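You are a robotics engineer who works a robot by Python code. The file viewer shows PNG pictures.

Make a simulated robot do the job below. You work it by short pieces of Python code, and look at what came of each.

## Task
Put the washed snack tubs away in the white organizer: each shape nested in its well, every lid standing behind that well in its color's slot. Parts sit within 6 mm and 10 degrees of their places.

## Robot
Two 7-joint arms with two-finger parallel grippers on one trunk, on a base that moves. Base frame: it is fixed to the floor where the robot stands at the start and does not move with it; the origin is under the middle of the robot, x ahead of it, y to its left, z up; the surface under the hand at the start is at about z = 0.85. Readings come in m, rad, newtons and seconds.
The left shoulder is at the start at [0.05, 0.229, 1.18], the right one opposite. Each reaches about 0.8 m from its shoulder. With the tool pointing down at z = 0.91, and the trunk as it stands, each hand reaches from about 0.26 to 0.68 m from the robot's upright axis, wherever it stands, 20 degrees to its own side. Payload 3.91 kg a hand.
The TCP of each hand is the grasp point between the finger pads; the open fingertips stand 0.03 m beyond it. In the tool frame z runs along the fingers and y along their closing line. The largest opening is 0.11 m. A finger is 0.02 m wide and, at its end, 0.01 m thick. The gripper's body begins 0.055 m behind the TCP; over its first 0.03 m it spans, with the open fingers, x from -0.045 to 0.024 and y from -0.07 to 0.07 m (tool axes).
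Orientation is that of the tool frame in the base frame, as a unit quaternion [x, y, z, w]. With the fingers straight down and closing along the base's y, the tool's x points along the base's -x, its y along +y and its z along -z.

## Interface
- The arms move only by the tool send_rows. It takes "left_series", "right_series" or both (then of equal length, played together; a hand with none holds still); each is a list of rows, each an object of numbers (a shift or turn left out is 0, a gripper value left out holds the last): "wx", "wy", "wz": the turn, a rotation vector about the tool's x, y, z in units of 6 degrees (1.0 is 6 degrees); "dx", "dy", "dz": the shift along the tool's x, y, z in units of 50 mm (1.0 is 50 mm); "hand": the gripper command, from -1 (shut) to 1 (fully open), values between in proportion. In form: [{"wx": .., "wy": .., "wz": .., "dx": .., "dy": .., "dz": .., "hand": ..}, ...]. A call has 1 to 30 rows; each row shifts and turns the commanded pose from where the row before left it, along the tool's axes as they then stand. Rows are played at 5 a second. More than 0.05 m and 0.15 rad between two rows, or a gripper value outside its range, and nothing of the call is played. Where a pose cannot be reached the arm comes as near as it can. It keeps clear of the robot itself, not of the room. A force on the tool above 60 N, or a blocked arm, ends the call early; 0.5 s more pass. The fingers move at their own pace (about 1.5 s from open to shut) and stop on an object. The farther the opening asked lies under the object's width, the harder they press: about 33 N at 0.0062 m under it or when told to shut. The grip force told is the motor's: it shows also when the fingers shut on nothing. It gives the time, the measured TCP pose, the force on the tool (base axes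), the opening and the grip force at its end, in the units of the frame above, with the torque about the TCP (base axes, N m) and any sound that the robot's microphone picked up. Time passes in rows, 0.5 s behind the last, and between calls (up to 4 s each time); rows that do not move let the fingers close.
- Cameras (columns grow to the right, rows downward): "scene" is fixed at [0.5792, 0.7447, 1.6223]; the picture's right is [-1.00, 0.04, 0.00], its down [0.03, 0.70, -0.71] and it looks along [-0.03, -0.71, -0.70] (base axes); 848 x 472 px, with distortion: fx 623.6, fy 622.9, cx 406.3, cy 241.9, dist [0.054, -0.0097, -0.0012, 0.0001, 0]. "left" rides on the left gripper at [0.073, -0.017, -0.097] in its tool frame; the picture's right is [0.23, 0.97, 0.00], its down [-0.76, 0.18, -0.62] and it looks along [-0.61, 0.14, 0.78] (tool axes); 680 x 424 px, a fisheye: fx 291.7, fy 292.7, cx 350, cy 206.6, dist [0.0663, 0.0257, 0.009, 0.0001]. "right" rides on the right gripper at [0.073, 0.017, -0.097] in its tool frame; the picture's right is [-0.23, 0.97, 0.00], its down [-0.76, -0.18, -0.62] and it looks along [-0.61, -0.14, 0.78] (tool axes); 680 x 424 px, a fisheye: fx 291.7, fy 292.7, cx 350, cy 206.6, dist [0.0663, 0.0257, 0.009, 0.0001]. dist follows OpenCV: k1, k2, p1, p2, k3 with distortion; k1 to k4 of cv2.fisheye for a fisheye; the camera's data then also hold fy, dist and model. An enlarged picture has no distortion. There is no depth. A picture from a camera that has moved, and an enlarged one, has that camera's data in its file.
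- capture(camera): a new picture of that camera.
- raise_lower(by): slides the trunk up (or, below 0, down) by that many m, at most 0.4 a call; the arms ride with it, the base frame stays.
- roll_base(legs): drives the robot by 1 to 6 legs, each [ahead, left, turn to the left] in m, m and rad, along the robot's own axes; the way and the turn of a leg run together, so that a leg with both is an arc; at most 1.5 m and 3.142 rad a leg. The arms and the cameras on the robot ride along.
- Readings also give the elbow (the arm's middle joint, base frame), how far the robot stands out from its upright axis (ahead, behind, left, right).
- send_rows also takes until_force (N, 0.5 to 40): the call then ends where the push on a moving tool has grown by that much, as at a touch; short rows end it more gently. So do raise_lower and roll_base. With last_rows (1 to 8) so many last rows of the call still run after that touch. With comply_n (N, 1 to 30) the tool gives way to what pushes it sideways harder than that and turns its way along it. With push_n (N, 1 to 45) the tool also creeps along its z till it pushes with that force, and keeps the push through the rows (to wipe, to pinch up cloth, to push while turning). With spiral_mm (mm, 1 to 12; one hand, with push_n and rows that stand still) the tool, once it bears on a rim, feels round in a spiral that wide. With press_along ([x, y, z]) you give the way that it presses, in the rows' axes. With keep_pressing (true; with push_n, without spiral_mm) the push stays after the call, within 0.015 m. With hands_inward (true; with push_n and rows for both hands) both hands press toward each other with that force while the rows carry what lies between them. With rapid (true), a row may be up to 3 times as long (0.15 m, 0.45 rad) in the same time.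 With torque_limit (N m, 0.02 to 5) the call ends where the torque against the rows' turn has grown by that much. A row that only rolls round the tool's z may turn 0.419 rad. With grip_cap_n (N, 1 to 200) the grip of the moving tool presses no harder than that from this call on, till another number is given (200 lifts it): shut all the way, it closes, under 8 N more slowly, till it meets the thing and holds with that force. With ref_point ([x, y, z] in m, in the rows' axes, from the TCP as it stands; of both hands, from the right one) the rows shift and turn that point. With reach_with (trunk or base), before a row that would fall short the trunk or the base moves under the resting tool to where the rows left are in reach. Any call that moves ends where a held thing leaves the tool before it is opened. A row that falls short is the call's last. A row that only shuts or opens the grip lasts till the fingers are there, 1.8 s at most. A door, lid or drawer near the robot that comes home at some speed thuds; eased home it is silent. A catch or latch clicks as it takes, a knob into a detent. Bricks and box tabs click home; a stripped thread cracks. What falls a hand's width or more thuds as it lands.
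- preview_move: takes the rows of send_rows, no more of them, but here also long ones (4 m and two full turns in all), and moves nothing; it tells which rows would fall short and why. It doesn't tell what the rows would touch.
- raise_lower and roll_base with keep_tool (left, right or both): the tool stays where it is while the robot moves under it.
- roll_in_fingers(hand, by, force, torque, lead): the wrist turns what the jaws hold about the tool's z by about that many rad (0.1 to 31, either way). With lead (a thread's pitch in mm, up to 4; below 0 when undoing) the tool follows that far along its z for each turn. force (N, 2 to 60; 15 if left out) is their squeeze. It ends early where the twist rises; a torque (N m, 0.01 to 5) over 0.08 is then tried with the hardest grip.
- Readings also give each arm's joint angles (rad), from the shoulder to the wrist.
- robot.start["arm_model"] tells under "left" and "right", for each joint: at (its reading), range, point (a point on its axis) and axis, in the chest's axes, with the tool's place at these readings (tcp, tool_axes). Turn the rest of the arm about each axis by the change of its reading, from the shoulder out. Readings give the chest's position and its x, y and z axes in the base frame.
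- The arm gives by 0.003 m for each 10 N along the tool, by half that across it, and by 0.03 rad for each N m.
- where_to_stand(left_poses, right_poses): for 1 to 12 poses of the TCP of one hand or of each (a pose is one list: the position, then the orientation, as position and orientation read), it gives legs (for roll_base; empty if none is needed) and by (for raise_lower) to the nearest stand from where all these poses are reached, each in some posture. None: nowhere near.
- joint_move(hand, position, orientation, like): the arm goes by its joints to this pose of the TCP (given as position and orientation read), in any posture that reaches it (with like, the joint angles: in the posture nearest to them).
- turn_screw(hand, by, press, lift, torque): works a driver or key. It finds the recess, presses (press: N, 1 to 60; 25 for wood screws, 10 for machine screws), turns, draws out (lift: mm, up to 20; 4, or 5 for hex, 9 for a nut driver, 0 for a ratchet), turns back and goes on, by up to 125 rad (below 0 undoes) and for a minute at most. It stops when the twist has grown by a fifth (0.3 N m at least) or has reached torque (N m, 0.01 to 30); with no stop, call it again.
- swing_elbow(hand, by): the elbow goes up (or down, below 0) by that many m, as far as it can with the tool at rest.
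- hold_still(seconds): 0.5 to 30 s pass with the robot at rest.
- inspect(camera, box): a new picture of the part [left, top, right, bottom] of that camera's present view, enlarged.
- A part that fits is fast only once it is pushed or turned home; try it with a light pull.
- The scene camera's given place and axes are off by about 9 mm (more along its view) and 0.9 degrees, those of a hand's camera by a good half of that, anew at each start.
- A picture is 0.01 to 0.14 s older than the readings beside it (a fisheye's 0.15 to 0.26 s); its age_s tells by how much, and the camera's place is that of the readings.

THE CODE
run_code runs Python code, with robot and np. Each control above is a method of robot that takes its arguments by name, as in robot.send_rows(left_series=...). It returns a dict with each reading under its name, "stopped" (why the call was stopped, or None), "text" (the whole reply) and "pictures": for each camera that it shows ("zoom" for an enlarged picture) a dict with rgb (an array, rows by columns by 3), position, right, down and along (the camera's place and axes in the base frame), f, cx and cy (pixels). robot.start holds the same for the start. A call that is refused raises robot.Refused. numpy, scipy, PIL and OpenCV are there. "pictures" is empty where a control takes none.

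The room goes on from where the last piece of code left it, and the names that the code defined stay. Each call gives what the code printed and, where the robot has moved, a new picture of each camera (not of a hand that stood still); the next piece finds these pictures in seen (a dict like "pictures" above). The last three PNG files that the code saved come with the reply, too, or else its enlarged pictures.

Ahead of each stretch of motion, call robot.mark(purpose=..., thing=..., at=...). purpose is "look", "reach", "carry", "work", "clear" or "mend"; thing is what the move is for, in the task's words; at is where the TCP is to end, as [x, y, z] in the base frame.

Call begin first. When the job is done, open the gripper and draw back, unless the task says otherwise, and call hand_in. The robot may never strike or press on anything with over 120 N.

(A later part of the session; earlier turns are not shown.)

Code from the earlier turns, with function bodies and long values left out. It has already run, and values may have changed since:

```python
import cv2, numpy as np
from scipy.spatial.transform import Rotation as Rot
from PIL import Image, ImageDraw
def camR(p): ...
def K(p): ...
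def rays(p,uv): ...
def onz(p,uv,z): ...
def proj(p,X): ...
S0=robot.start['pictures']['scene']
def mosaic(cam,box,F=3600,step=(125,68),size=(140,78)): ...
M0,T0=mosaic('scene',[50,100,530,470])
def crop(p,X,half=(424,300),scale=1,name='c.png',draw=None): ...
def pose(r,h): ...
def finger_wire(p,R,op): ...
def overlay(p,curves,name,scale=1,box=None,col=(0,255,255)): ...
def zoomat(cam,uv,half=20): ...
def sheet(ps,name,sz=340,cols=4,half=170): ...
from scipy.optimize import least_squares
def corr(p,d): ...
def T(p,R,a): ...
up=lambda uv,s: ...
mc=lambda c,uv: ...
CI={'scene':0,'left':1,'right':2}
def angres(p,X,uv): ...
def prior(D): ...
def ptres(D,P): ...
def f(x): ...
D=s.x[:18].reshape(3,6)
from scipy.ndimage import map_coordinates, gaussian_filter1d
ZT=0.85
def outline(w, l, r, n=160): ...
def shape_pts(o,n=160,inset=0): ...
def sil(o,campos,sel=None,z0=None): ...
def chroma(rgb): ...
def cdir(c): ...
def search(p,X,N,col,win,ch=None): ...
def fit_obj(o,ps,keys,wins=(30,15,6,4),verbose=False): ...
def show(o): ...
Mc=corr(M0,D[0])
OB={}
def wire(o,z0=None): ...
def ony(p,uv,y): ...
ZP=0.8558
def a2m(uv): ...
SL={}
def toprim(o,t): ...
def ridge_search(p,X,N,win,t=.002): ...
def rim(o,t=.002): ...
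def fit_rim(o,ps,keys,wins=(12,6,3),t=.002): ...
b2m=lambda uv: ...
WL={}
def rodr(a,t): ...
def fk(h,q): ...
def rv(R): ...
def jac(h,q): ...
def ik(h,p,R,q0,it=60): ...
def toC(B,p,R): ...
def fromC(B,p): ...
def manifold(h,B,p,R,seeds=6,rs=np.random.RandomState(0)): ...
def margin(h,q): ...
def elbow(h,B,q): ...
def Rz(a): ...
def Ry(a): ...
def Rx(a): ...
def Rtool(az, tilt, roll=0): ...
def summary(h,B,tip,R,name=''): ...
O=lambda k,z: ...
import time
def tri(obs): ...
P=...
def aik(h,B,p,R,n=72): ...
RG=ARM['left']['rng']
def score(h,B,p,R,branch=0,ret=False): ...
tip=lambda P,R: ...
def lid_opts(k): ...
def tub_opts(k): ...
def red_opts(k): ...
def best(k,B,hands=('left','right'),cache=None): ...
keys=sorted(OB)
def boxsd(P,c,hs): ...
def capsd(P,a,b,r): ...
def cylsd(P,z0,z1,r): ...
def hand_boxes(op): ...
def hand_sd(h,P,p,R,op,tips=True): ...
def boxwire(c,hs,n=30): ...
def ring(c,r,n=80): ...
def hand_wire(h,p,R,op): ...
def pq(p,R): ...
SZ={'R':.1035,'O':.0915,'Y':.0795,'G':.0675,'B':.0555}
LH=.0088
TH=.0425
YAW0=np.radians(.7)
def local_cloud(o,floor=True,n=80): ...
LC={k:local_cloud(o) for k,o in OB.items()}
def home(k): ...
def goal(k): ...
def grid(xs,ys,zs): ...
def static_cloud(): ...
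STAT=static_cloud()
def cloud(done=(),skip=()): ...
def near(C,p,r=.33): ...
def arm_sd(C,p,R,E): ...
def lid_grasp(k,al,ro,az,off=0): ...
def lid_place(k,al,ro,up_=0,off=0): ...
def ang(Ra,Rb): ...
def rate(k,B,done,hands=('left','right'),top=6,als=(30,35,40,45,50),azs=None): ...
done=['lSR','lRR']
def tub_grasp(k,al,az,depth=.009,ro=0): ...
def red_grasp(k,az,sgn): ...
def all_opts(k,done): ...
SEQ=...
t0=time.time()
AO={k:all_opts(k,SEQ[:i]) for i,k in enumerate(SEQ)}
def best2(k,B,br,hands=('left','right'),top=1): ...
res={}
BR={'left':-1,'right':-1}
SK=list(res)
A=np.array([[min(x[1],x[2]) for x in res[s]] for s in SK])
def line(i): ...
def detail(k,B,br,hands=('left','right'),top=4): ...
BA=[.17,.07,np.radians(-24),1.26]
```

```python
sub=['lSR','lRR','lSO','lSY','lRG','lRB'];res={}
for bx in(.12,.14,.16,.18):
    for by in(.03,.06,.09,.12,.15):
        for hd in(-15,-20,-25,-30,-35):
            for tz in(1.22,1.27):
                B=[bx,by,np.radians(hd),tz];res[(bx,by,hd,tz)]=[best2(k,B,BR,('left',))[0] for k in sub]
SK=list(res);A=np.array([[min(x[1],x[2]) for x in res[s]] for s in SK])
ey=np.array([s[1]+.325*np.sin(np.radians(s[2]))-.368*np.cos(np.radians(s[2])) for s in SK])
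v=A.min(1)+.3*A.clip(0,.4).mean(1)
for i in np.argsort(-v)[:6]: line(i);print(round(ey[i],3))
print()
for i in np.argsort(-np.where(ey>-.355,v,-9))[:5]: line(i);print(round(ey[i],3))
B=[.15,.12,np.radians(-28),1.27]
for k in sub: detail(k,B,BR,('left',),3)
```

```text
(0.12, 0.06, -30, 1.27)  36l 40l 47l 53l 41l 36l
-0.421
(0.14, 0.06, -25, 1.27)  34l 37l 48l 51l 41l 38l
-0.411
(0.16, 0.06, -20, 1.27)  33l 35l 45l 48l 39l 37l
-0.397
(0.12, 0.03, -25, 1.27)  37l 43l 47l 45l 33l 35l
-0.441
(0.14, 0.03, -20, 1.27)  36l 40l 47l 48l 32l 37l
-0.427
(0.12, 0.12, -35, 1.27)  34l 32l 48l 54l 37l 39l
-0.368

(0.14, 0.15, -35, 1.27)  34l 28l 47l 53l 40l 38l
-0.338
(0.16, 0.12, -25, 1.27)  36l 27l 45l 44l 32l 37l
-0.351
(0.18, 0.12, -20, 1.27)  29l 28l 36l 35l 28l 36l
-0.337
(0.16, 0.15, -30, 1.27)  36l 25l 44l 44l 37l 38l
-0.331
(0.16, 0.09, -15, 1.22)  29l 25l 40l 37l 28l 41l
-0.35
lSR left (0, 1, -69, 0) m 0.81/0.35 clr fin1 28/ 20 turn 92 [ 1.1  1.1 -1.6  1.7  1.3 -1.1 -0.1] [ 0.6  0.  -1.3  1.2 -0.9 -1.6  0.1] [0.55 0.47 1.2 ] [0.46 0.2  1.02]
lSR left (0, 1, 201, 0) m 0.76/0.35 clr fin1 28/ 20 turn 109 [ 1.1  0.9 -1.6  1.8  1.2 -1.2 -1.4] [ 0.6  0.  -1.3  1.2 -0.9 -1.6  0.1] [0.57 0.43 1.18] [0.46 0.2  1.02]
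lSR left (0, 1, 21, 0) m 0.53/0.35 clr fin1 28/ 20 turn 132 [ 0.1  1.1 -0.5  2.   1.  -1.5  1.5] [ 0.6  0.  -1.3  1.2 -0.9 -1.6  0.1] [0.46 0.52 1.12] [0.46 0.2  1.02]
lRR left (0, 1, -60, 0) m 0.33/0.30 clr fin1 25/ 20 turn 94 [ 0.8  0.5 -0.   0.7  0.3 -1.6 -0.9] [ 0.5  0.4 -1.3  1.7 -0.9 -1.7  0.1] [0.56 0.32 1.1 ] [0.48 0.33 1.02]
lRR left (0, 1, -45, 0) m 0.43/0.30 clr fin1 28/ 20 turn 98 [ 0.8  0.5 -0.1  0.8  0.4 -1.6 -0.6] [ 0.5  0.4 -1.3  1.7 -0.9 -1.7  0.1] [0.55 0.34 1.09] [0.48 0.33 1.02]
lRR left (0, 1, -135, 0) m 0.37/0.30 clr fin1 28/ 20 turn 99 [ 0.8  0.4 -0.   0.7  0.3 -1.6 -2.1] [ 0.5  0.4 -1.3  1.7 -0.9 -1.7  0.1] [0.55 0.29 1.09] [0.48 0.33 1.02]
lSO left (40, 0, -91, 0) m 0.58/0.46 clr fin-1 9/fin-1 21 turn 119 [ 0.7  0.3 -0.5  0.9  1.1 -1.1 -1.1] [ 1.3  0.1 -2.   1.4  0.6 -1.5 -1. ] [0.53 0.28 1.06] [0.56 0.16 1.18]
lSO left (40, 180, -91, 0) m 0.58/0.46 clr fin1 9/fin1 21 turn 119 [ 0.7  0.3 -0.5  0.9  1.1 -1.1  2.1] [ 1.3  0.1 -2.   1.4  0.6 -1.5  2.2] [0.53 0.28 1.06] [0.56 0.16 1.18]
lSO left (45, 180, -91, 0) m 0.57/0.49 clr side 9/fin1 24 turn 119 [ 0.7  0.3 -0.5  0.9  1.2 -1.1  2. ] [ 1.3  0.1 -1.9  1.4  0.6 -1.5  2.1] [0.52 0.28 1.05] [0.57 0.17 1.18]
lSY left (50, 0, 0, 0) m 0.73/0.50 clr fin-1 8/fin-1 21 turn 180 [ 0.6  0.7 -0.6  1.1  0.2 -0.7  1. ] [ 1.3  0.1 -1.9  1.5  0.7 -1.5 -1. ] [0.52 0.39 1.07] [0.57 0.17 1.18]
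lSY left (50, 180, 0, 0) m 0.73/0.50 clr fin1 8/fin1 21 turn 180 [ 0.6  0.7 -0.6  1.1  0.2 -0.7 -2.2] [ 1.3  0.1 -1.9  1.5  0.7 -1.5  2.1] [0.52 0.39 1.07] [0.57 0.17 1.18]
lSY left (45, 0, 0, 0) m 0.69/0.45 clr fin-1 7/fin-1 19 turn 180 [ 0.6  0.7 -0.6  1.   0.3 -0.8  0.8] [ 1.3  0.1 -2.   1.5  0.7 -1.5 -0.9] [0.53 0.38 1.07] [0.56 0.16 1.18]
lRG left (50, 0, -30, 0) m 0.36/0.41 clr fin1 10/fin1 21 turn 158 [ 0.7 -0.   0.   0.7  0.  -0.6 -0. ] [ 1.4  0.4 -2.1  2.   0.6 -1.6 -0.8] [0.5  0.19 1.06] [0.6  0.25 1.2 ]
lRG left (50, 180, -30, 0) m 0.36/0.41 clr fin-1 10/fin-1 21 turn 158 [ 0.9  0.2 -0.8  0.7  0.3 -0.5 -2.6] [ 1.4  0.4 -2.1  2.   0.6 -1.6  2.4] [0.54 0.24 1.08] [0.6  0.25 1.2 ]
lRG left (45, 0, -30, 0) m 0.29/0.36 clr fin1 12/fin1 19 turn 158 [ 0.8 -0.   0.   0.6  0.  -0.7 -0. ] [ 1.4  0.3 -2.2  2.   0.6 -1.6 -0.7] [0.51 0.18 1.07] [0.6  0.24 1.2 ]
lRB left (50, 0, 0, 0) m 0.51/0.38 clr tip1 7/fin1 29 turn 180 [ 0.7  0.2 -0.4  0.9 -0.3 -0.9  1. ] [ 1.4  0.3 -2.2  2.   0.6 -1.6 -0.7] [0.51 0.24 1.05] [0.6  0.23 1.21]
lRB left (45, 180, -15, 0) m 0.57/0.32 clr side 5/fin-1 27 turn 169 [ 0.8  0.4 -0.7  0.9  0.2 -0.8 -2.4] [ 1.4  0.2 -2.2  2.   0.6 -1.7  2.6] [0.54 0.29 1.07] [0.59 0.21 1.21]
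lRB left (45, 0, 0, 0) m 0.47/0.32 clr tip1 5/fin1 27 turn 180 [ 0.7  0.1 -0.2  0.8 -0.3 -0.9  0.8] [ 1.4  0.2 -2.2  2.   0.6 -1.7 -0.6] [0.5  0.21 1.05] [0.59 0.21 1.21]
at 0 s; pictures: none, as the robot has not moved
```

```python
ALL={}
for k,o in OB.items(): ALL[k]=dict(x=o['x'],y=o['y'],yaw=o['yaw'],round=o['round'],col=o['col'])
G=dict(ZT=.85,dP=.0058,TH=.0425,LH=.0088,SH=.028,WH=.016,w0=.1040,dw=.012,lw=.006,rr=.26,ox=.4925,oy=-.028,oyaw=YAW0,row=.0624,sx0=.0777,sp=.0276,ww=.112,wr=.0304,sw=.0185)
SLEN={'SR':.1208,'SO':.1087,'SY':.0966,'SG':.0847,'SB':.0725,'RR':.103,'RO':.0961,'RY':.0887,'RG':.0802,'RB':.0707}
def model(k,G=None,A=None):
    G=G or globals()['G'];A=A or ALL
    if k[0] in 'sw':
        i=0 if k[0]=='w' else G['sx0']+G['sp']*'BGYOR'.index(k[2]);j=G['row']*(1 if k[1]=='R' else -1);c,s=np.cos(G['oyaw']),np.sin(G['oyaw'])
        o=dict(x=G['ox']+c*i-s*j,y=G['oy']+s*i+c*j,yaw=G['oyaw'],z=G['ZT']+G['dP'])
        if k[0]=='w': o.update(w=G['ww'],r=G['wr'],h=G['WH'],round=k[1]=='R',col='W')
        else: o.update(w=G['sw'],l=SLEN[k[1:]],r=.004,h=G['SH'],round=False,col=k[2])
        return o
    o=dict(A[k]);w=G['w0']-G['dw']*'ROYGB'.index(k[2]);r=w*G['rr']
    if k[0]=='l': w+=G['lw'];r+=G['lw']/2
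    o.update(w=w,r=r,h=G['LH'] if k[0]=='l' else G['TH'],z=G['ZT']);return o
ORG=['wS','wR']+['s'+k for k in SL]
def colmatch(p,q,col):
    v=np.stack([map_coordinates(p['rgb'][...,c],[q[:,1],q[:,0]],order=1,output=float) for c in range(3)],-1)+6
    ch=v/v.sum(1,keepdims=True)-1/3
    if col=='W': return (np.linalg.norm(ch,axis=1)<.07)&(v.min(1)>120)
    d=cdir(col)-1/3;cs=(ch@d)/np.linalg.norm(d)/np.maximum(np.linalg.norm(ch,axis=1),1e-6)
    return (cs>.95)&(np.linalg.norm(ch,axis=1)>.4*np.linalg.norm(d))&(v.max(1)>70)
def zoom_pts(cam,pc,X,pad=8,minhalf=22):
    uv=proj(pc,X);W,H=(848,472) if cam=='scene' else (680,424)
    if ((X-pc['position'])@pc['along']).min()<.02: return None
    lo=uv.min(0)-pad;hi=uv.max(0)+pad;c=(lo+hi)/2;hs=np.maximum((hi-lo)/2,minhalf);lo=np.maximum(c-hs,0);hi=np.minimum(c+hs,[W,H])
    if (hi-lo).min()<25: return None
    try: return robot.inspect(camera=cam,box=[int(lo[0]),int(lo[1]),int(hi[0]),int(hi[1])])['pictures']['zoom']
    except robot.Refused as e: return None
OBS=[];PICS=[]
def light(p): return {k:p[k] for k in('position','right','down','along','f','cx','cy')}
def extract(cam,z,k,wmm=1.5,refit=True):
    pc=corr(z,D[CI[cam]]);o=model(k);dist=np.linalg.norm([o['x'],o['y'],o['z']+o['h']]-pc['position']);ppm=pc['f']/dist/1000
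    oo=dict(o)
    for w_ in ([wmm,min(wmm,1.0),.6] if refit else [wmm]):
        X,N=rim(oo);q,n,ok=ridge_search(pc,X,N,max(2,w_*ppm));ok&=colmatch(pc,q,o['col'])
        if ok.sum()<25: return None
        def f(x):
            X,_=rim(dict(oo,x=x[0],y=x[1],h=x[2]));return np.r_[(((proj(pc,X)-q)*n).sum(1)/ppm)[ok],(x-x0)*100]
        x0=np.array([o['x'],o['y'],o['h']]);s=least_squares(f,[oo['x'],oo['y'],oo['h']],x_scale=.003,loss='cauchy',f_scale=.25);oo.update(x=s.x[0],y=s.x[1],h=s.x[2])
    r=np.full(len(ok),9.);r[ok]=s.fun[:-3];ok&=np.abs(r)<.5
    if ok.sum()<25: return None
    return dict(cam=cam,p=light(z),k=k,q=q[ok],n=n[ok],ok=ok,ppm=ppm,dist=dist,d=(s.x-x0)*1000)
def observe(cam,ks,wmm=3,base=None):
    base=base or robot.capture(camera=cam)['pictures'][cam];pc=corr(base,D[CI[cam]]);n=0;out=[]
    for k in ks:
        X,_=rim(model(k));z=zoom_pts(cam,pc,X)
        if z is None: continue
        e=extract(cam,z,k,wmm)
        if e: e['view']=len(PICS);OBS.append(e);out.append(f"{k}:{e['ok'].sum()}"+str(e['d'].round(1)))
    PICS.append((cam,base));print(cam,' '.join(out))
for k in list(ALL)+ORG:
    e=extract('scene',M0,k,2)
    if e: e['view']=0;OBS.append(e)
    else: print('no',k)
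PICS.append(('scene',S0))
observe('right',['wS','wR','sSB','sSG','sSY','sSO','sSR','tSR','tRG','tRO','tSY','tSB','lSO','tRB','tRR','lSR'])
observe('left',['wR','sRB','sRG','sRY','sRO','sRR','tSR','tRG','tRB','tRR','lSR','lRY'])
PT=P.copy();TOUCH=[]
def solve(verbose=True):
    global D,PT,G
    gk=list(G);ak=[(k,a) for k in ALL for a in(('x','y') if ALL[k]['round'] else('x','y','yaw'))]
    views=sorted({e['view'] for e in OBS if e['cam']!='scene'});g0=np.array([G0[k] for k in gk]);gs=np.array([GS.get(k,.01) for k in gk])
    def un(x):
        Dd=x[:18].reshape(3,6);Pp=x[18:33].reshape(5,3);g=dict(zip(gk,x[33:33+len(gk)]));A={k:dict(v) for k,v in ALL.items()};i=33+len(gk)
        for (k,a),v in zip(ak,x[i:]): A[k][a]=v
        V=dict(zip(views,x[i+len(ak):].reshape(-1,6)));return Dd,Pp,g,A,V
    def f(x):
        Dd,Pp,g,A,V=un(x);r=[ptres(Dd,Pp)*.7,prior(Dd),(x[33:33+len(gk)]-g0)/gs,[(Pp[0,2]-.0008-g['ZT']-g['dP'])/.0005]+[(g[k]-v)/s for k,v,s in TOUCH]]
        r+=[np.r_[v[:3]/.0003,v[3:]/.001] for v in V.values()];ms={}
        for e in OBS:
            if e['k'] not in ms: ms[e['k']]=rim(model(e['k'],g,A))[0]
            pc=corr(e['p'],Dd[CI[e['cam']]]+(V[e['view']] if e['cam']!='scene' else 0))
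            r.append((((proj(pc,ms[e['k']][e['ok']])-e['q'])*e['n']).sum(1)/e['ppm']/(.15+.5*e['dist'])/np.sqrt(160/8))[::1])
        return np.concatenate(r)
    x0=np.r_[D.ravel(),PT.ravel(),[G[k] for k in gk],[ALL[k][a] for k,a in ak],np.zeros(6*len(views))]
    s=least_squares(f,x0,x_scale=.01,loss='soft_l1',f_scale=1.5,max_nfev=6)
    D,PT,G,A,V=un(s.x);ALL.update(A)
    if verbose:
        sd=np.sqrt(np.diag(np.linalg.pinv(s.jac.T@s.jac)))
        print('cost',round(s.cost,1));print(np.c_[D[:,:3]*1000,np.degrees(D[:,3:])].round(2))
        print(' '.join(f'{k}={G[k]*1000:.1f}({sd[33+i]*1000:.1f})' for i,k in enumerate(gk)))
        print(' '.join(f"{k}:{o['x']*1000:.1f},{o['y']*1000:.1f}"+('' if o['round'] else f",{np.degrees(o['yaw']):.1f}") for k,o in ALL.items()))
        print('views',{k:np.r_[v[:3]*1000,np.degrees(v[3:])].round(2) for k,v in list(V.items())[-3:]})
G0=dict(G);GS=dict(ZT=.004,rr=.03,TH=.002,LH=.001,SH=.002,WH=.002,dP=.001)
t0=time.time();solve();print(time.time()-t0)
```

```text
right wS:160[-0.7 -0.5 -1.4] wR:140[-0.2 -1.1 -2.4] sSB:160[ 0.7 -0.5 -0.7] sSG:149[ 1.3 -0.5 -1.3] sSY:160[ 0.4 -0.5 -0.4] sSO:160[ 0.2 -0.5 -0.1] sSR:149[ 0.5 -0.5 -0.2] tSR:120[-0.4  2.8  2.9] tRG:134[-0.2  3.5  2.2] tRO:125[-0.9  3.6  2.2] tSY:113[-3.6  5.9  3.9] tSB:156[-3.4  3.3  3.4] lSO:159[-2.9  0.1  0.8] tRB:160[ 0.9  1.8 -0.5] tRR:160[ 1.   1.5 -0.5] lSR:149[-1.1 -1.9 -0.3]
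left wR:133[-0.9 -1.  -1.1] sRB:158[-2.3 -0.8  2.4] sRG:130[ 0.5 -1.5 -0.5] sRY:153[-1.  -1.4  0.8] sRO:128[-0.3 -1.7  0.1] sRR:135[-0.5 -1.8  0.2] tSR:85[-2.8  4.4  5.5] tRG:132[-1.3  3.1  3.6] tRB:160[ 2.1  1.1 -1.5] tRR:160[ 2.   0.9 -1.4] lSR:160[-1.  -1.7 -0.9] lRY:114[-2.6 -0.1  1.6]
cost 714777.8
[[  -13.97  -210.5   -366.95    37.64   -11.13     8.8 ]
 [    4.67   -14.2    -87.53   -21.25    -9.4     -4.49]
 [  458.28  -217.7  -1126.23   -76.12   -74.94   -19.17]]
ZT=-851.2(680.3) dP=-273.3(1568.0) TH=-1315.2(573.8) LH=-93.9(557.5) SH=-271.0(1539.7) WH=-675.6(1541.1) w0=489.6(25.6) dw=139.7(8.0) lw=9.7(8.7) rr=4.3(37.1) ox=-56.6(228.4) oy=278.7(281.5) oyaw=197.3(91.6) row=58.8(3.0) sx0=14.1(25.9) sp=-41.7(4.4) ww=467.8(24.2) wr=-27.6(79.8) sw=86.0(4.9)
lRO:104.3,48.1 lSB:73.4,87.3,1.8 lRY:38.2,814.5 lSG:-321.8,833.8,-15.1 lRG:-73.4,589.9 lSO:-323.2,764.3,-7.7 lRB:114.8,852.4 lSY:6.6,769.8,-1.8 lRR:31.5,903.8 lSR:79.6,886.6,13.7 tSY:37.6,752.0,14.8 tRG:626.1,147.1 tSR:338.7,694.5,-19.7 tRO:926.1,-249.8 tRY:-337.8,518.2 tSB:-224.6,-19.0,41.9 tSO:-197.2,910.8,-9.6 tSG:772.1,-113.2,4.9 tRB:694.4,158.1 tRR:-68.3,987.7
views {1: array([ 585.07, -173.15, -660.46,  -67.02,  -46.86,   -4.55]), 2: array([ 50.91, -58.64, -69.94, -18.55,  -9.47,  -4.36])}
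17.78691267967224
at 0 s; pictures: 104_zoom.png, 105_zoom.png, 106_zoom.png
```

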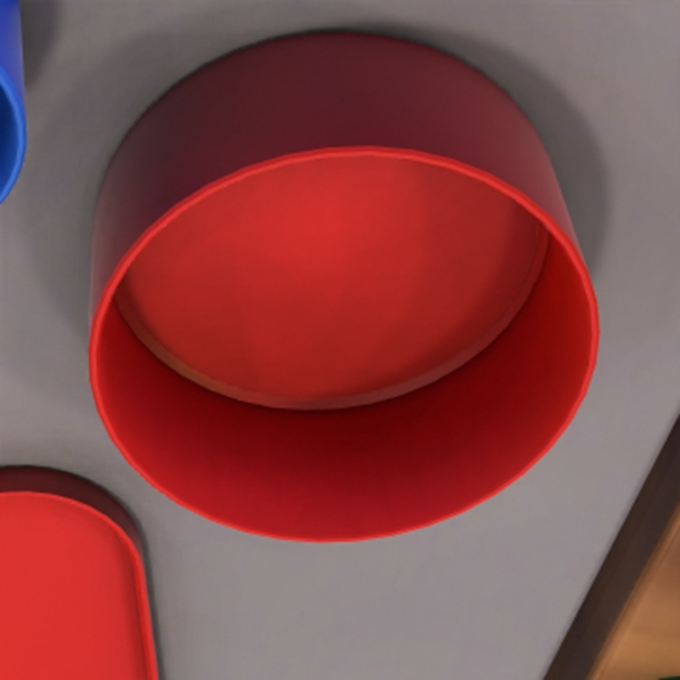

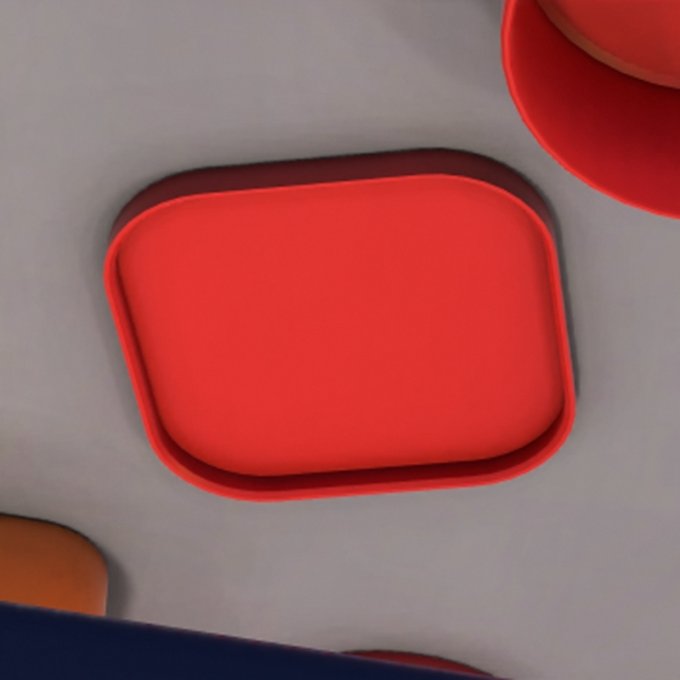

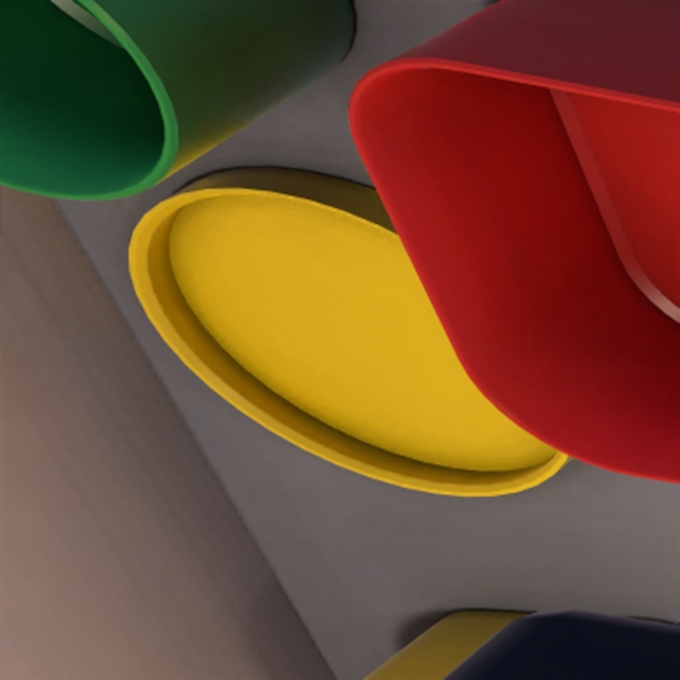

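```python
D=np.c_[np.array([[.4829,-3.2748,8.7146],[-.5638,-1.7442,8.0524],[2.2459,-5.7881,-2.3833]])/1000,np.radians([[-.2811,-1.5217,-.0496],[.1229,.6098,.6468],[.1127,-.3858,.4221]])]
PT=np.array([[.4366,-.1507,.8565],[.4335,.0917,.8565],[.672,.0936,.8565],[.4054,-.4189,.8461],[.3959,.3584,.8461]])
G=dict(G0)
for k,o in OB.items(): ALL[k]=dict(x=o['x'],y=o['y'],yaw=o['yaw'],round=o['round'],col=o['col'])
t0=time.time();solve();print(time.time()-t0)
def blank(): Image.new('RGB',(8,8)).save('blank.png')
pc=corr(M0,D[0]);overlay(pc,sum([wire(model(k)) for k in ALL],[])+[rim(model(k))[0] for k in ORG],'a.png',.55)
```

```text
cost 39.4
[[-5.3  -2.66  7.37 -0.25 -1.83  0.01]
 [-1.25 -1.87  7.34  0.18  0.42  0.47]
 [ 2.24 -5.45 -2.6  -0.02 -0.4   0.25]]
ZT=848.7(1.0) dP=6.0(0.8) TH=44.4(0.8) LH=8.1(0.8) SH=28.5(0.7) WH=14.4(0.7) w0=104.1(0.2) dw=12.0(0.0) lw=6.3(0.2) rr=248.5(3.2) ox=492.2(0.5) oy=-28.0(0.4) oyaw=9.4(2.0) row=62.3(0.1) sx0=78.1(0.2) sp=27.6(0.1) ww=112.3(0.2) wr=30.2(0.6) sw=18.6(0.1)
lRO:910.6,-363.3 lSB:891.0,-263.3,-6.9 lRY:615.5,-355.7 lSG:842.7,-137.4,3.8 lRG:895.7,-37.4 lSO:766.8,-31.3,-1.4 lRB:906.9,60.0 lSY:933.9,243.7,-0.0 lRR:809.8,258.3 lSR:629.3,209.5,20.4 tSY:742.5,-341.4,9.4 tRG:518.4,-361.4 tSR:551.4,-243.8,0.1 tRO:740.5,-224.3 tRY:942.4,-163.4 tSB:747.4,-127.8,4.6 tSO:767.2,122.2,-0.5 tSG:949.8,142.5,1.4 tRB:453.1,162.9 tRR:484.3,265.6
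views {1: array([ 0.08, -0.02, -0.1 ,  0.  ,  0.  , -0.  ]), 2: array([-0.07, -0.02, -0.12,  0.02, -0.03, -0.01])}
20.065709352493286
at 0 s; pictures: a.png
```

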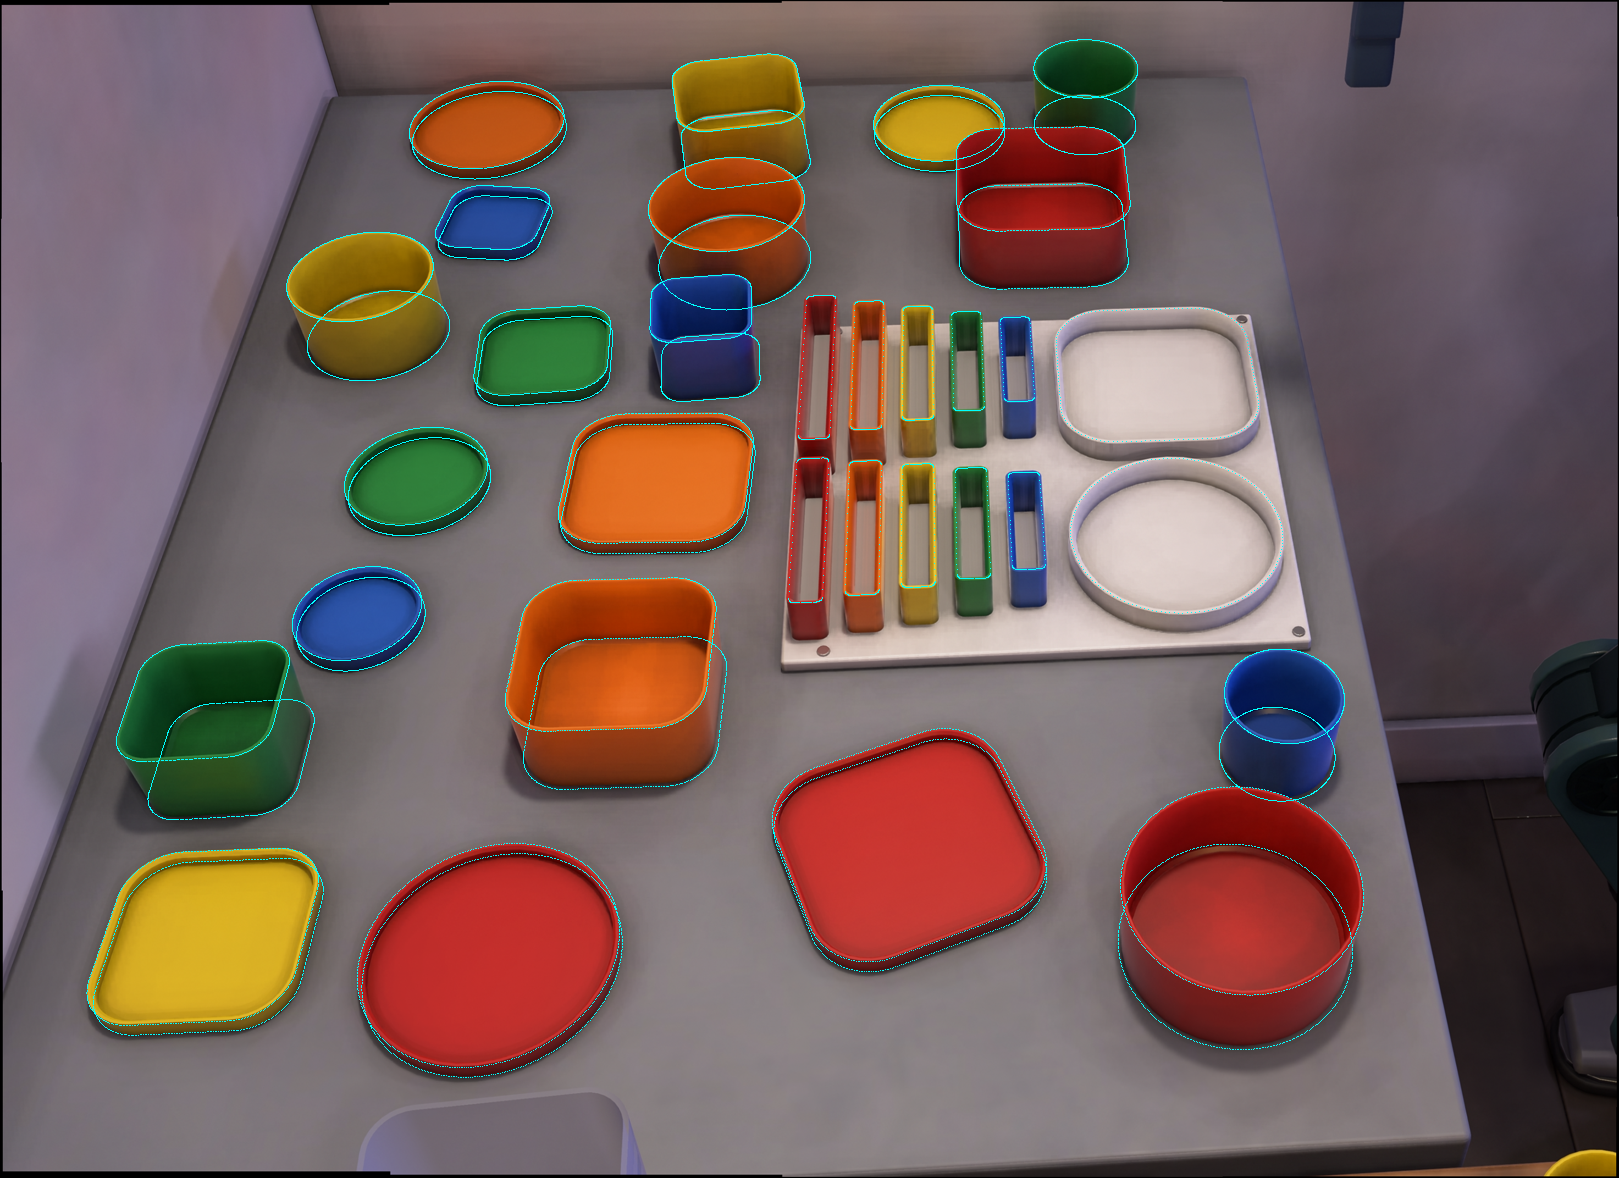

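```python
def sync():
    global ZT,ZP,LH,TH
    ZT=G['ZT'];ZP=ZT+G['dP'];LH=G['LH'];TH=G['TH']
    for k in OB: OB[k].update(model(k))
    for k in SL: SL[k].update(model('s'+k))
    for k in WL: WL[k].update(model('w'+k))
sync();LC={k:local_cloud(o) for k,o in OB.items()};STAT=static_cloud()
ST={}
def upd(r,pr=True):
    ST.update({k:v for k,v in r.items() if k not in('pictures',)})
    if pr: print(r['text'])
    return r
def base():
    c=ST['chest position'];ax=ST['chest axes'];return [c[0],c[1],np.arctan2(ax[0][1],ax[0][0]),c[2]]
pp,Rp=red_grasp('lSR',np.degrees(OB['lSR']['yaw'])-90,1)
robot.mark(purpose='reach',thing='red square lid',at=[float(a) for a in pp])
r=upd(robot.roll_base(legs=[[.155,.125,0],[0,0,-.436]]))
if not r['stopped']: r=upd(robot.raise_lower(by=.09))
print(base())
```

```text
time_s: 3.1
left_position: [0.4423, 0.1575, 1.206]
left_orientation: [0.214, 0.977, -0.001, 0.0]
left_wrist_force: [-0.4, 1.0, 0.5]
left_moment: [-0.02, 0.04, 0.0]
left_opening: 0.1101
left_gripper_force: 0.0
left_joint angles: [2.337, 0.81, -1.503, 2.229, -0.764, 1.714, -1.642]
left_elbow: [0.531, 0.4373, 1.3411]
right_position: [0.4855, -0.1262, 1.1314]
right_orientation: [0.214, 0.977, 0.0, 0.0]
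right_wrist_force: [0.3, 1.0, -0.1]
right_moment: [0.0, -0.01, -0.05]
right_opening: 0.11
right_gripper_force: 0.1
right_joint angles: [1.71, 0.522, -1.281, 1.82, -1.356, 1.883, -1.791]
right_elbow: [0.2982, -0.3394, 1.2235]
trunk travel left (down, up): [-0.4, 0.103]
robot x, y, heading: [0.1549, 0.1264, -0.429]
stands out: [0.451, 0.295, 0.5, 0.43]
chest position: [0.1549, 0.1278, 1.1798]
chest axes: [[0.9087, -0.4174, 0.0], [0.4174, 0.9087, -0.0003], [0.0001, 0.0003, 1.0]]
time_s: 4.8
left_position: [0.4435, 0.156, 1.2954]
left_orientation: [0.214, 0.977, -0.001, 0.0]
left_wrist_force: [0.4, -0.6, 0.7]
left_moment: [-0.01, 0.01, 0.02]
left_opening: 0.1101
left_gripper_force: 0.0
left_joint angles: [2.334, 0.812, -1.503, 2.229, -0.766, 1.712, -1.641]
left_elbow: [0.5355, 0.4393, 1.4273]
right_position: [0.484, -0.1276, 1.2198]
right_orientation: [0.215, 0.977, -0.001, 0.0]
right_wrist_force: [0.5, -0.1, 0.0]
right_moment: [0.02, -0.02, 0.0]
right_opening: 0.11
right_gripper_force: 0.1
right_joint angles: [1.71, 0.524, -1.283, 1.822, -1.356, 1.881, -1.789]
right_elbow: [0.2956, -0.3416, 1.3128]
trunk travel left (down, up): [-0.49, 0.013]
robot x, y, heading: [0.1549, 0.1264, -0.429]
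stands out: [0.451, 0.295, 0.5, 0.431]
chest position: [0.1552, 0.1269, 1.269]
chest axes: [[0.9085, -0.4178, -0.0002], [0.4178, 0.9085, 0.0], [0.0002, -0.0001, 1.0]]
[0.1552, 0.1269, np.float64(-0.43103880322547455), 1.269]
at 5 s; pictures: scene, right, left
```

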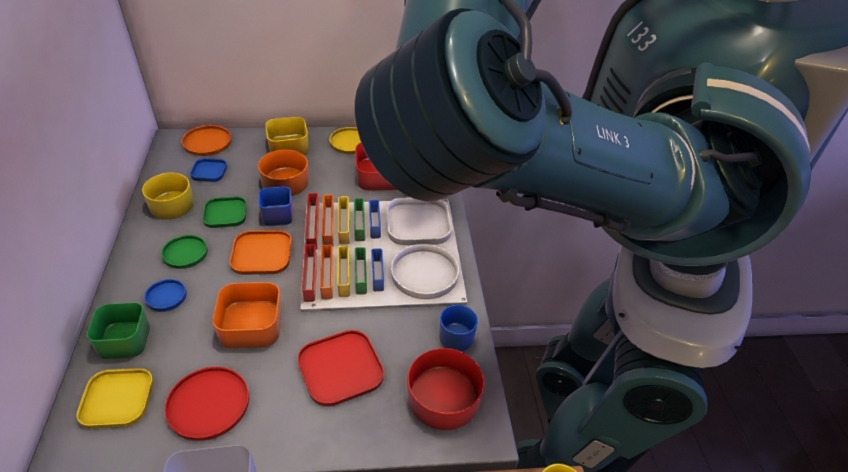

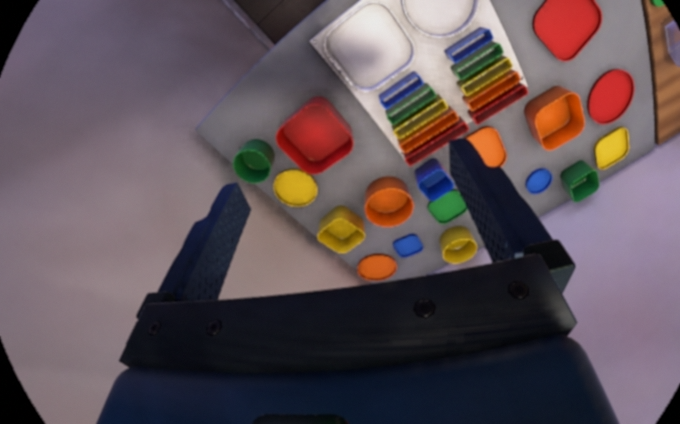

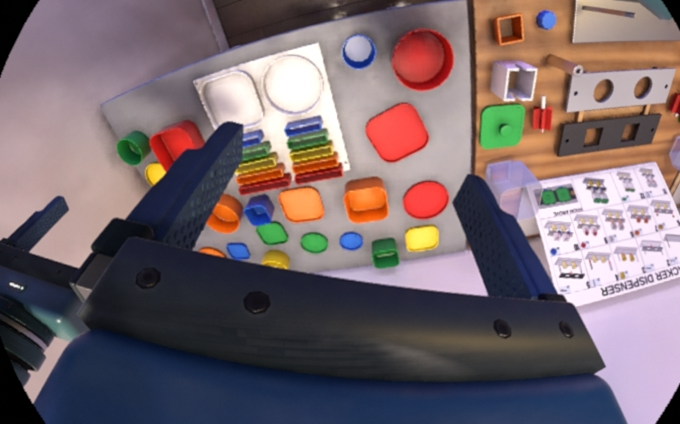

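```python
import inspect as _i
src_ok=True
observe('right',['wS']+['s'+k for k in SL]+['tSR','tRG','tRO','tSY','tRY','tSO','tSG','lRR','lSY','lRB','lSB','lRO','lRY','lSR'],2)
observe('left',['wS','wR','sRB','sRG','sRY','sRO','sRR','tRG','tRB','tRR','lSR','lRR','tSO','lSO','lSY','tSG','lRB','lRG','lSG','tSB'],2)
def solve(verbose=True,nfev=4):
    global D,PT,G
    gk=list(G);ak=[(k,a) for k in ALL for a in(('x','y') if ALL[k]['round'] else('x','y','yaw'))]
    views=sorted({e['view'] for e in OBS if e['cam']!='scene'});g0=np.array([G0[k] for k in gk]);gs=np.array([GS.get(k,.01) for k in gk])
    ng=len(gk);ia=33+ng;iv=ia+len(ak)
    def un(x):
        Dd=x[:18].reshape(3,6);Pp=x[18:33].reshape(5,3);g=dict(zip(gk,x[33:ia]));A={k:dict(v) for k,v in ALL.items()}
        for (k,a),v in zip(ak,x[ia:]): A[k][a]=v
        V=dict(zip(views,x[iv:].reshape(-1,6)));return Dd,Pp,g,A,V
    def f0(x):
        Dd,Pp,g,A,V=un(x);return np.concatenate([ptres(Dd,Pp)*.6,prior(Dd),(x[33:ia]-g0)/gs,[(Pp[0,2]-.0008-g['ZT']-g['dP'])/.0005]+[(g[k]-v)/s for k,v,s in TOUCH]]+[np.r_[v[:3]/.0006,v[3:]/.002] for v in V.values()])
    def fe(e,dd,X):
        return ((proj(corr(e['p'],dd),X[e['ok']])-e['q'])*e['n']).sum(1)/e['ppm']/(.15+.5*e['dist'])/np.sqrt(160/8)
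    x=np.r_[D.ravel(),PT.ravel(),[G[k] for k in gk],[ALL[k][a] for k,a in ak],np.zeros(6*len(views))];eps=1e-6
    for it in range(nfev):
        r0=f0(x);J0=np.array([(f0(x+eps*np.eye(len(x))[i])-r0)/eps for i in range(len(x))]).T
        H=J0.T@J0;b=J0.T@r0;cost=r0@r0;Dd,Pp,g,A,V=un(x);ms={};big=[]
        for e in OBS:
            k=e['k']
            if k not in ms:
                X=rim(model(k,g,A))[0];dX=[]
                for j,n_ in enumerate(gk):
                    X2=rim(model(k,dict(g,**{n_:g[n_]+eps}),A))[0]
                    if np.abs(X2-X).max()>0:dX.append((33+j,X2))
                for j,(kk,a) in enumerate(ak):
                    if kk==k: dX.append((ia+j,rim(model(k,g,{k:dict(A[k],**{a:A[k][a]+eps})}))[0]))
                ms[k]=(X,dX)
            X,dX=ms[k];c=CI[e['cam']];dd=Dd[c]+(V[e['view']] if c else 0);r=fe(e,dd,X);idx=[];cols=[]
            for j in range(6):
                col=(fe(e,dd+eps*np.eye(6)[j],X)-r)/eps;idx.append(6*c+j);cols.append(col)
                if c: idx.append(iv+6*views.index(e['view'])+j);cols.append(col)
            for j,X2 in dX: idx.append(j);cols.append((fe(e,dd,X2)-r)/eps)
            J=np.array(cols).T;w=1/(1+(r@r)/12) if it else 1.;H[np.ix_(idx,idx)]+=w*J.T@J;b[idx]+=w*J.T@r;cost+=w*r@r;big.append((round(r@r,1),e['cam'],e['view'],k))
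        x=x-np.linalg.solve(H+1e-3*np.eye(len(x)),b)
    D,PT,G,A,V=un(x);ALL.update(A);sync()
    if verbose:
        sd=np.sqrt(np.diag(np.linalg.pinv(H)))
        print('cost',round(cost,1),[(float(a),b_,c_,d_) for a,b_,c_,d_ in sorted(big)[-4:]]);print(np.c_[D[:,:3]*1000,np.degrees(D[:,3:])].round(2))
        print(' '.join(f'{k}={G[k]*1000:.1f}({sd[33+i]*1000:.1f})' for i,k in enumerate(gk)))
        print(' '.join(f"{k}:{o['x']*1000:.1f},{o['y']*1000:.1f}"+('' if o['round'] else f",{np.degrees(o['yaw']):.1f}") for k,o in ALL.items()))
        print('views',{k:np.r_[v[:3]*1000,np.degrees(v[3:])].round(2) for k,v in list(V.items())[-3:]})
t0=time.time();solve();print(time.time()-t0)
B=base();pp,Rp=red_grasp('lSR',np.degrees(OB['lSR']['yaw'])-90,1);ph=pp+[0,0,.07]
m,qh,E=score('left',B,ph,Rp,-1,True);print(m,qh,E)
q0=np.array(ST['left_joint angles'])
for t in np.linspace(0,1,11):
    p_,R_,P_,_=fk('left',q0+(qh-q0)*t);print(round(t,1),fromC(B,p_),(rodr([0,0,1],B[2])@R_)[:,2],fromC(B,P_[3]))
blank()
```

```text
right wS:160[-1.2 -0.8  0.3] sSR:158[-0.8 -0.6 -0.1] sSO:160[-0.9 -0.6  0.2] sSY:160[-0.9 -0.6  0.1] sSG:157[ 0.  -0.7 -2.2] sSB:160[-0.7 -0.7 -0.9] sRR:160[-1.1 -0.6  0.3] sRO:160[-1.3 -0.8  0.9] sRY:160[-1.3 -0.8  0.8] sRG:120[-1.4 -1.1  1.2] sRB:151[-2.5 -1.7  4.1] tSR:160[-1.1 -0.9  0. ] tRG:160[-0.9 -1.  -0.2] tRO:160[-1.  -0.6 -0.1] tSY:160[-1.6  0.   0.8] tRY:160[-1.4 -0.1  0.2] tSO:160[-2.2 -0.9  1.2] tSG:135[-2.1 -0.2  0.6] lRR:142[-1.1 -0.1 -0.3] lSY:160[-3.1 -1.3  1.7] lRB:160[ 0.4  0.2 -1.6] lSB:160[-1.7  0.   0.4] lRO:160[ 0.4 -1.1 -1.5] lRY:160[-0.5 -1.1 -0.9] lSR:117[-1.5 -0.4  0.2]
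left wS:134[ 0.  -1.9  0.4] wR:160[ 0.2 -2.4 -1.6] sRB:152[-1.4 -1.   2.5] sRG:123[ 0.4 -2.  -2. ] sRY:160[-0.2 -1.9 -0.7] sRO:152[ 0.3 -2.1 -1.8] sRR:157[-0.  -1.9 -1.1] tRG:160[ 0.4 -1.1  1.7] tRR:143[ 0.1 -1.8 -4.3] lSR:160[ 0.1 -2.  -3.1] lRR:160[ 0.9 -1.5 -4.5] tSO:160[-1.4 -1.5 -0.7] lSO:160[ 0.2 -1.9 -1.3] lSY:160[-0.3 -1.5 -3.1] tSG:148[-2.1 -1.  -0.8] lRB:160[ 3.5 -2.3 -5.6] lRG:147[ 1.2 -1.9 -2.5] lSG:153[-0.9 -0.7  0.6] tSB:160[-1.8 -0.   2. ]
cost 137.5 [(2.3, 'right', 3, 'lSY'), (2.6, 'left', 4, 'tRR'), (3.2, 'right', 3, 'sSG'), (5.6, 'right', 3, 'sRB')]
[[-5.41 -2.47  7.88 -0.26 -1.85  0.01]
 [-1.5  -1.67  6.6   0.18  0.37  0.37]
 [ 2.46 -5.64 -2.5   0.   -0.34  0.22]]
ZT=848.6(0.9) dP=6.0(0.8) TH=44.4(0.7) LH=8.1(0.7) SH=28.5(0.7) WH=14.5(0.7) w0=104.1(0.1) dw=12.0(0.0) lw=6.2(0.1) rr=247.3(2.1) ox=491.9(0.4) oy=-28.3(0.4) oyaw=8.9(1.7) row=62.3(0.1) sx0=78.2(0.1) sp=27.6(0.0) ww=112.3(0.2) wr=30.2(0.4) sw=18.7(0.1)
lRO:910.3,-363.7 lSB:890.6,-263.6,-7.0 lRY:615.2,-356.0 lSG:842.5,-137.7,3.7 lRG:895.5,-37.7 lSO:766.6,-31.7,-1.4 lRB:906.6,59.7 lSY:933.6,243.3,-0.1 lRR:809.5,257.8 lSR:629.1,209.2,20.4 tSY:742.1,-341.8,9.4 tRG:518.1,-361.8 tSR:551.0,-244.1,0.1 tRO:740.2,-224.7 tRY:942.1,-163.7 tSB:747.1,-128.2,4.5 tSO:766.9,121.9,-0.6 tSG:949.5,142.4,1.3 tRB:452.9,162.6 tRR:484.2,265.4
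views {2: array([-0.42, -0.21,  0.02,  0.  , -0.02,  0.06]), 3: array([ 0.83, -0.37,  0.17,  0.06, -0.  , -0.03]), 4: array([-0.09,  0.22, -0.86,  0.03, -0.09, -0.17])}
6.024501800537109
0.7247746709819165 [ 1.4497  1.0632 -1.8257  1.7885  1.4288 -1.2329 -0.0268] [0.5562 0.4824 1.2437]
0.0 [0.4427 0.1561 1.2948] [-0.0022 -0.0024 -1.    ] [0.5333 0.4376 1.4274]
0.1 [0.4041 0.1134 1.299 ] [-0.3972 -0.2004 -0.8956] [0.5443 0.4387 1.4085]
0.2 [0.3908 0.0672 1.3295] [-0.6541 -0.4268 -0.6244] [0.5533 0.4406 1.389 ]
0.3 [0.4174 0.0219 1.3671] [-0.6925 -0.661  -0.2892] [0.5603 0.4433 1.3694]
0.4 [ 0.484  -0.0144  1.3879] [-0.5065 -0.8621 -0.017 ] [0.5653 0.4468 1.3496]
0.5 [ 0.5761 -0.0324  1.3728] [-0.169  -0.9816  0.0889] [0.5683 0.4511 1.3302]
0.6 [ 0.6694 -0.0243  1.3149] [ 0.1947 -0.9808 -0.0117] [0.5694 0.4561 1.3111]
0.7 [0.7377 0.0124 1.222 ] [ 0.4511 -0.8471 -0.281 ] [0.5686 0.4618 1.2928]
0.8 [0.7629 0.0737 1.1143] [ 0.5064 -0.6021 -0.6173] [0.566  0.4681 1.2753]
0.9 [0.7402 0.1498 1.017 ] [ 0.338  -0.2975 -0.8929] [0.5618 0.475  1.2589]
1.0 [0.6799 0.2281 0.9516] [-0.0001  0.0001 -1.    ] [0.5561 0.4824 1.2437]
at 5 s; pictures: blank.png
```

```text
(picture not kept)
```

```python
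CMD={h:pose(ST,h) for h in('left','right')};OP={'left':.11,'right':.11};DONE=[];HELD={'left':None,'right':None}
def expm(w): return Rot.from_rotvec(w).as_matrix()
def logm(R): return Rot.from_matrix(R).as_rotvec()
def plan(h,wps,start=None,v=.042,w=.135,blend=1.0):
    # wps: list of (p,R[,speed factor[,opening]]); returns poses and openings row by row, with eased ends and rounded corners
    p,R=start or CMD[h];op=OP[h];Ps=[p];Qs=[Rot.from_matrix(R).as_quat()];Os=[op];dt=.05
    for wp in wps:
        p2,R2=np.array(wp[0],float),wp[1];s=wp[2] if len(wp)>2 else 1;o2=wp[3] if len(wp)>3 else op;rvv=logm(R.T@R2)
        n=max(2,int(np.ceil(max(np.linalg.norm(p2-p)/v/s,np.linalg.norm(rvv)/w/max(s,.6))/dt)))
        for t in np.arange(1,n+1)/n:
            Ps.append(p+(p2-p)*t);q=Rot.from_matrix(R@expm(rvv*t)).as_quat();Qs.append(q*np.sign(q@Qs[-1]));Os.append(op+(o2-op)*t)
        p,R,op=p2,R2,o2
    X=np.c_[Ps,Qs,Os];k=int(blend/dt)
    X=np.r_[np.tile(X[0],(2*k,1)),X,np.tile(X[-1],(2*k,1))];ker=np.ones(2*k+1)/(2*k+1)
    X=np.array([np.convolve(X[:,j],ker,'valid') for j in range(8)]).T
    n=int(np.ceil((len(X)-1)*dt));idx=np.linspace(0,len(X)-1,n+1)[1:]
    Y=np.array([np.interp(idx,np.arange(len(X)),X[:,j]) for j in range(8)]).T
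    return [(y[:3],Rot.from_quat(y[3:7]).as_matrix(),y[7]) for y in Y]
def rows_of(h,path,start=None):
    p,R=start or CMD[h];rows=[]
    for p2,R2,op in path:
        d=R.T@(p2-p)/.05;w=logm(R.T@R2)/np.radians(6)
        rows.append(dict(dx=float(d[0]),dy=float(d[1]),dz=float(d[2]),wx=float(w[0]),wy=float(w[1]),wz=float(w[2]),hand=float(np.clip(op/.055-1,-1,1))));p,R=p2,R2
    return rows
def track(h,B,q,path):
    out=[]
    for p,R,_ in path:
        pc,Rc_=toC(B,p,R);q,e=ik(h,pc,Rc_,q,30);out.append((q,e))
    return out
def check(h,path,skip=(),q=None,B=None,pr=True,tips_from=None):
    B=B or base();q=np.array(ST[h+'_joint angles']) if q is None else q;held=HELD[h]
    sk=list(skip)+[x[0] for x in HELD.values() if x];C=cloud(DONE,sk);tr=track(h,B,q,path);worst=(9,);wa=(9,);wh=(9,);ey=9
    from scipy.spatial import cKDTree
    tree=cKDTree(C[C[:,2]>ZT+1e-4]) if held else None;Cn=C[np.abs(C[:,2]-ZT)>1e-4]
    for i,((p,R,op),(qq,e)) in enumerate(zip(path,tr)):
        opp=max(op,held[3]) if held else op
        c=hand_sd(h,near(C,p,.4),p,R,opp,False);c.update({k:v for k,v in hand_sd(h,np.r_[near(Cn,p,.15),[[9,9,9]]],p,R,opp).items() if k[:3]=='tip'})
        kk=min(c,key=c.get);worst=min(worst,(round(c[kk]*1000),kk,i))
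        E=elbow(h,B,qq);wa=min(wa,(round(arm_sd(C,p,R,E)*1000),i)) if wa!=(9,) else (round(arm_sd(C,p,R,E)*1000),i);ey=min(ey,E[1])
        if i==0: worst=(round(c[kk]*1000),kk,i)
    hs=''
    if held: hs=' held '+str([int(min(99,1000*tree.query((LC[held[0]]@held[2].T+held[1])@R.T+p)[0].min())) for p,R,_ in path])
    mg=[margin(h,t[0]) for t in tr]
    if pr: print(f"{len(path)} rows; hand clr {worst}; arm clr {wa}; min margin {min(mg):.2f}@{int(np.argmin(mg))} err {max(t[1] for t in tr):.4f} ey {ey:.3f} q_end {tr[-1][0].round(2)} E {E.round(3)}"+hs)
    return tr[-1][0]
def preview(h,path,start=None):
    rows=rows_of(h,path,start)
    if len(rows)>30:
        sub=path[1::2]+([path[-1]] if len(path)%2 else []);rows=rows_of(h,sub,start)
    t=robot.preview_move(**{h+'_series':rows})['text'];print('preview:',t);return t
def brief(r,h):
    p,R=pose(r,h);pc,Rc_=CMD[h]
    print(f"t={r['time_s']} {h} stopped={r['stopped']} p={p} err={((p-pc)*1000).round(1)} rot={np.degrees(logm(R@Rc_.T)).round(2)} F={r[h+'_wrist_force']} open={r[h+'_opening']} grip={r[h+'_gripper_force']} q={np.round(r[h+'_joint angles'],2)} E={r[h+'_elbow']} chest={r['chest position']}")
    known_=('time_s','left_','right_','trunk travel','robot x','stands out','chest ')
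    for l in r['text'].split('\n'):
        if not l.startswith(known_): print('  >',l)
def go(h,path,**kw):
    n=int(np.ceil(len(path)/30));sz=int(np.ceil(len(path)/n))
    for i in range(0,len(path),sz):
        part=path[i:i+sz];r=upd(robot.send_rows(**{h+'_series':rows_of(h,part)},**kw),False);OP[h]=part[-1][2]
        CMD[h]=(part[-1][0],part[-1][1]);brief(r,h)
        if r['stopped']: CMD[h]=pose(r,h);break
    return r
B=base();pp,Rp=red_grasp('lSR',np.degrees(OB['lSR']['yaw'])-90,1)
mid=np.array([.63,.24,1.10]);path=plan('left',[(mid,Rp,1,.03)]);q1=check('left',path);preview('left',path)
ph=pp+[0,0,.10];Q,E=aik('left',B,ph,Rp);ok=(Q[:,5]<0)&(np.minimum(Q-RG[:,0],RG[:,1]-Q).min(1)>.3)
for q,e in list(zip(Q[ok],E[ok]))[::2]: print(q.round(2),e.round(2))
qh=score('left',B,ph,Rp,-1,True)[1]
for t in np.linspace(0,1,11):
    p_,R_,P_,_=fk('left',q1+(qh-q1)*t);print(round(t,1),fromC(B,p_),(rodr([0,0,1],B[2])@R_)[:,2],fromC(B,P_[3]))
```

```text
9 rows; hand clr (202, 'fin1', 8); arm clr (240, 7); min margin 0.00@7 err 0.0124 ey 0.442 q_end [ 1.44  1.21 -1.35  2.11 -1.57  1.69 -3.  ] E [0.531 0.517 1.257]
preview: left hand would fall short: row 9 (row 9: joint 7 at its end (1 is at the shoulder); short by 0.01 m and 0.035 rad; another posture of the arm reaches the last pose; with reach_with the robot looks for a place from which the rows are in reach)
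[ 0.76  0.98 -0.83  1.82  1.17 -1.69 -0.13] [0.52 0.48 1.14]
[ 0.97  1.06 -1.13  1.82  1.28 -1.56 -0.08] [0.54 0.49 1.18]
[ 1.25  1.1  -1.48  1.82  1.38 -1.42 -0.05] [0.55 0.49 1.22]
[ 1.54  1.08 -1.85  1.82  1.48 -1.28 -0.03] [0.55 0.49 1.26]
[ 1.79  1.02 -2.18  1.82  1.58 -1.14 -0.02] [0.56 0.47 1.3 ]
0.0 [0.6236 0.2344 1.1003] [ 0.0107  0.0109 -0.9999] [0.531  0.5172 1.2569]
0.1 [0.5851 0.1698 1.1042] [-0.2302 -0.3158 -0.9205] [0.5336 0.5142 1.2568]
0.2 [0.5638 0.112  1.1351] [-0.3789 -0.6085 -0.6972] [0.5361 0.5111 1.2568]
0.3 [0.5731 0.0672 1.1775] [-0.3648 -0.8348 -0.4123] [0.5386 0.5081 1.2568]
0.4 [0.6141 0.0406 1.2109] [-0.1817 -0.9679 -0.1738] [0.541  0.505  1.2569]
0.5 [0.6752 0.0354 1.218 ] [ 0.1088 -0.9914 -0.0732] [0.5434 0.502  1.2571]
0.6 [0.7361 0.0516 1.1913] [ 0.3997 -0.9043 -0.1499] [0.5457 0.499  1.2573]
0.7 [0.7754 0.0861 1.1363] [ 0.5783 -0.7241 -0.3758] [0.5479 0.4959 1.2576]
0.8 [0.7785 0.1324 1.0692] [ 0.568  -0.4849 -0.665 ] [0.5501 0.4929 1.258 ]
0.9 [0.7431 0.1823 1.0114] [ 0.3566 -0.2299 -0.9055] [0.5522 0.4899 1.2585]
1.0 [0.6799 0.2281 0.9816] [-0.0001  0.0001 -1.    ] [0.5542 0.4869 1.259 ]
at 5 s; pictures: scene
```

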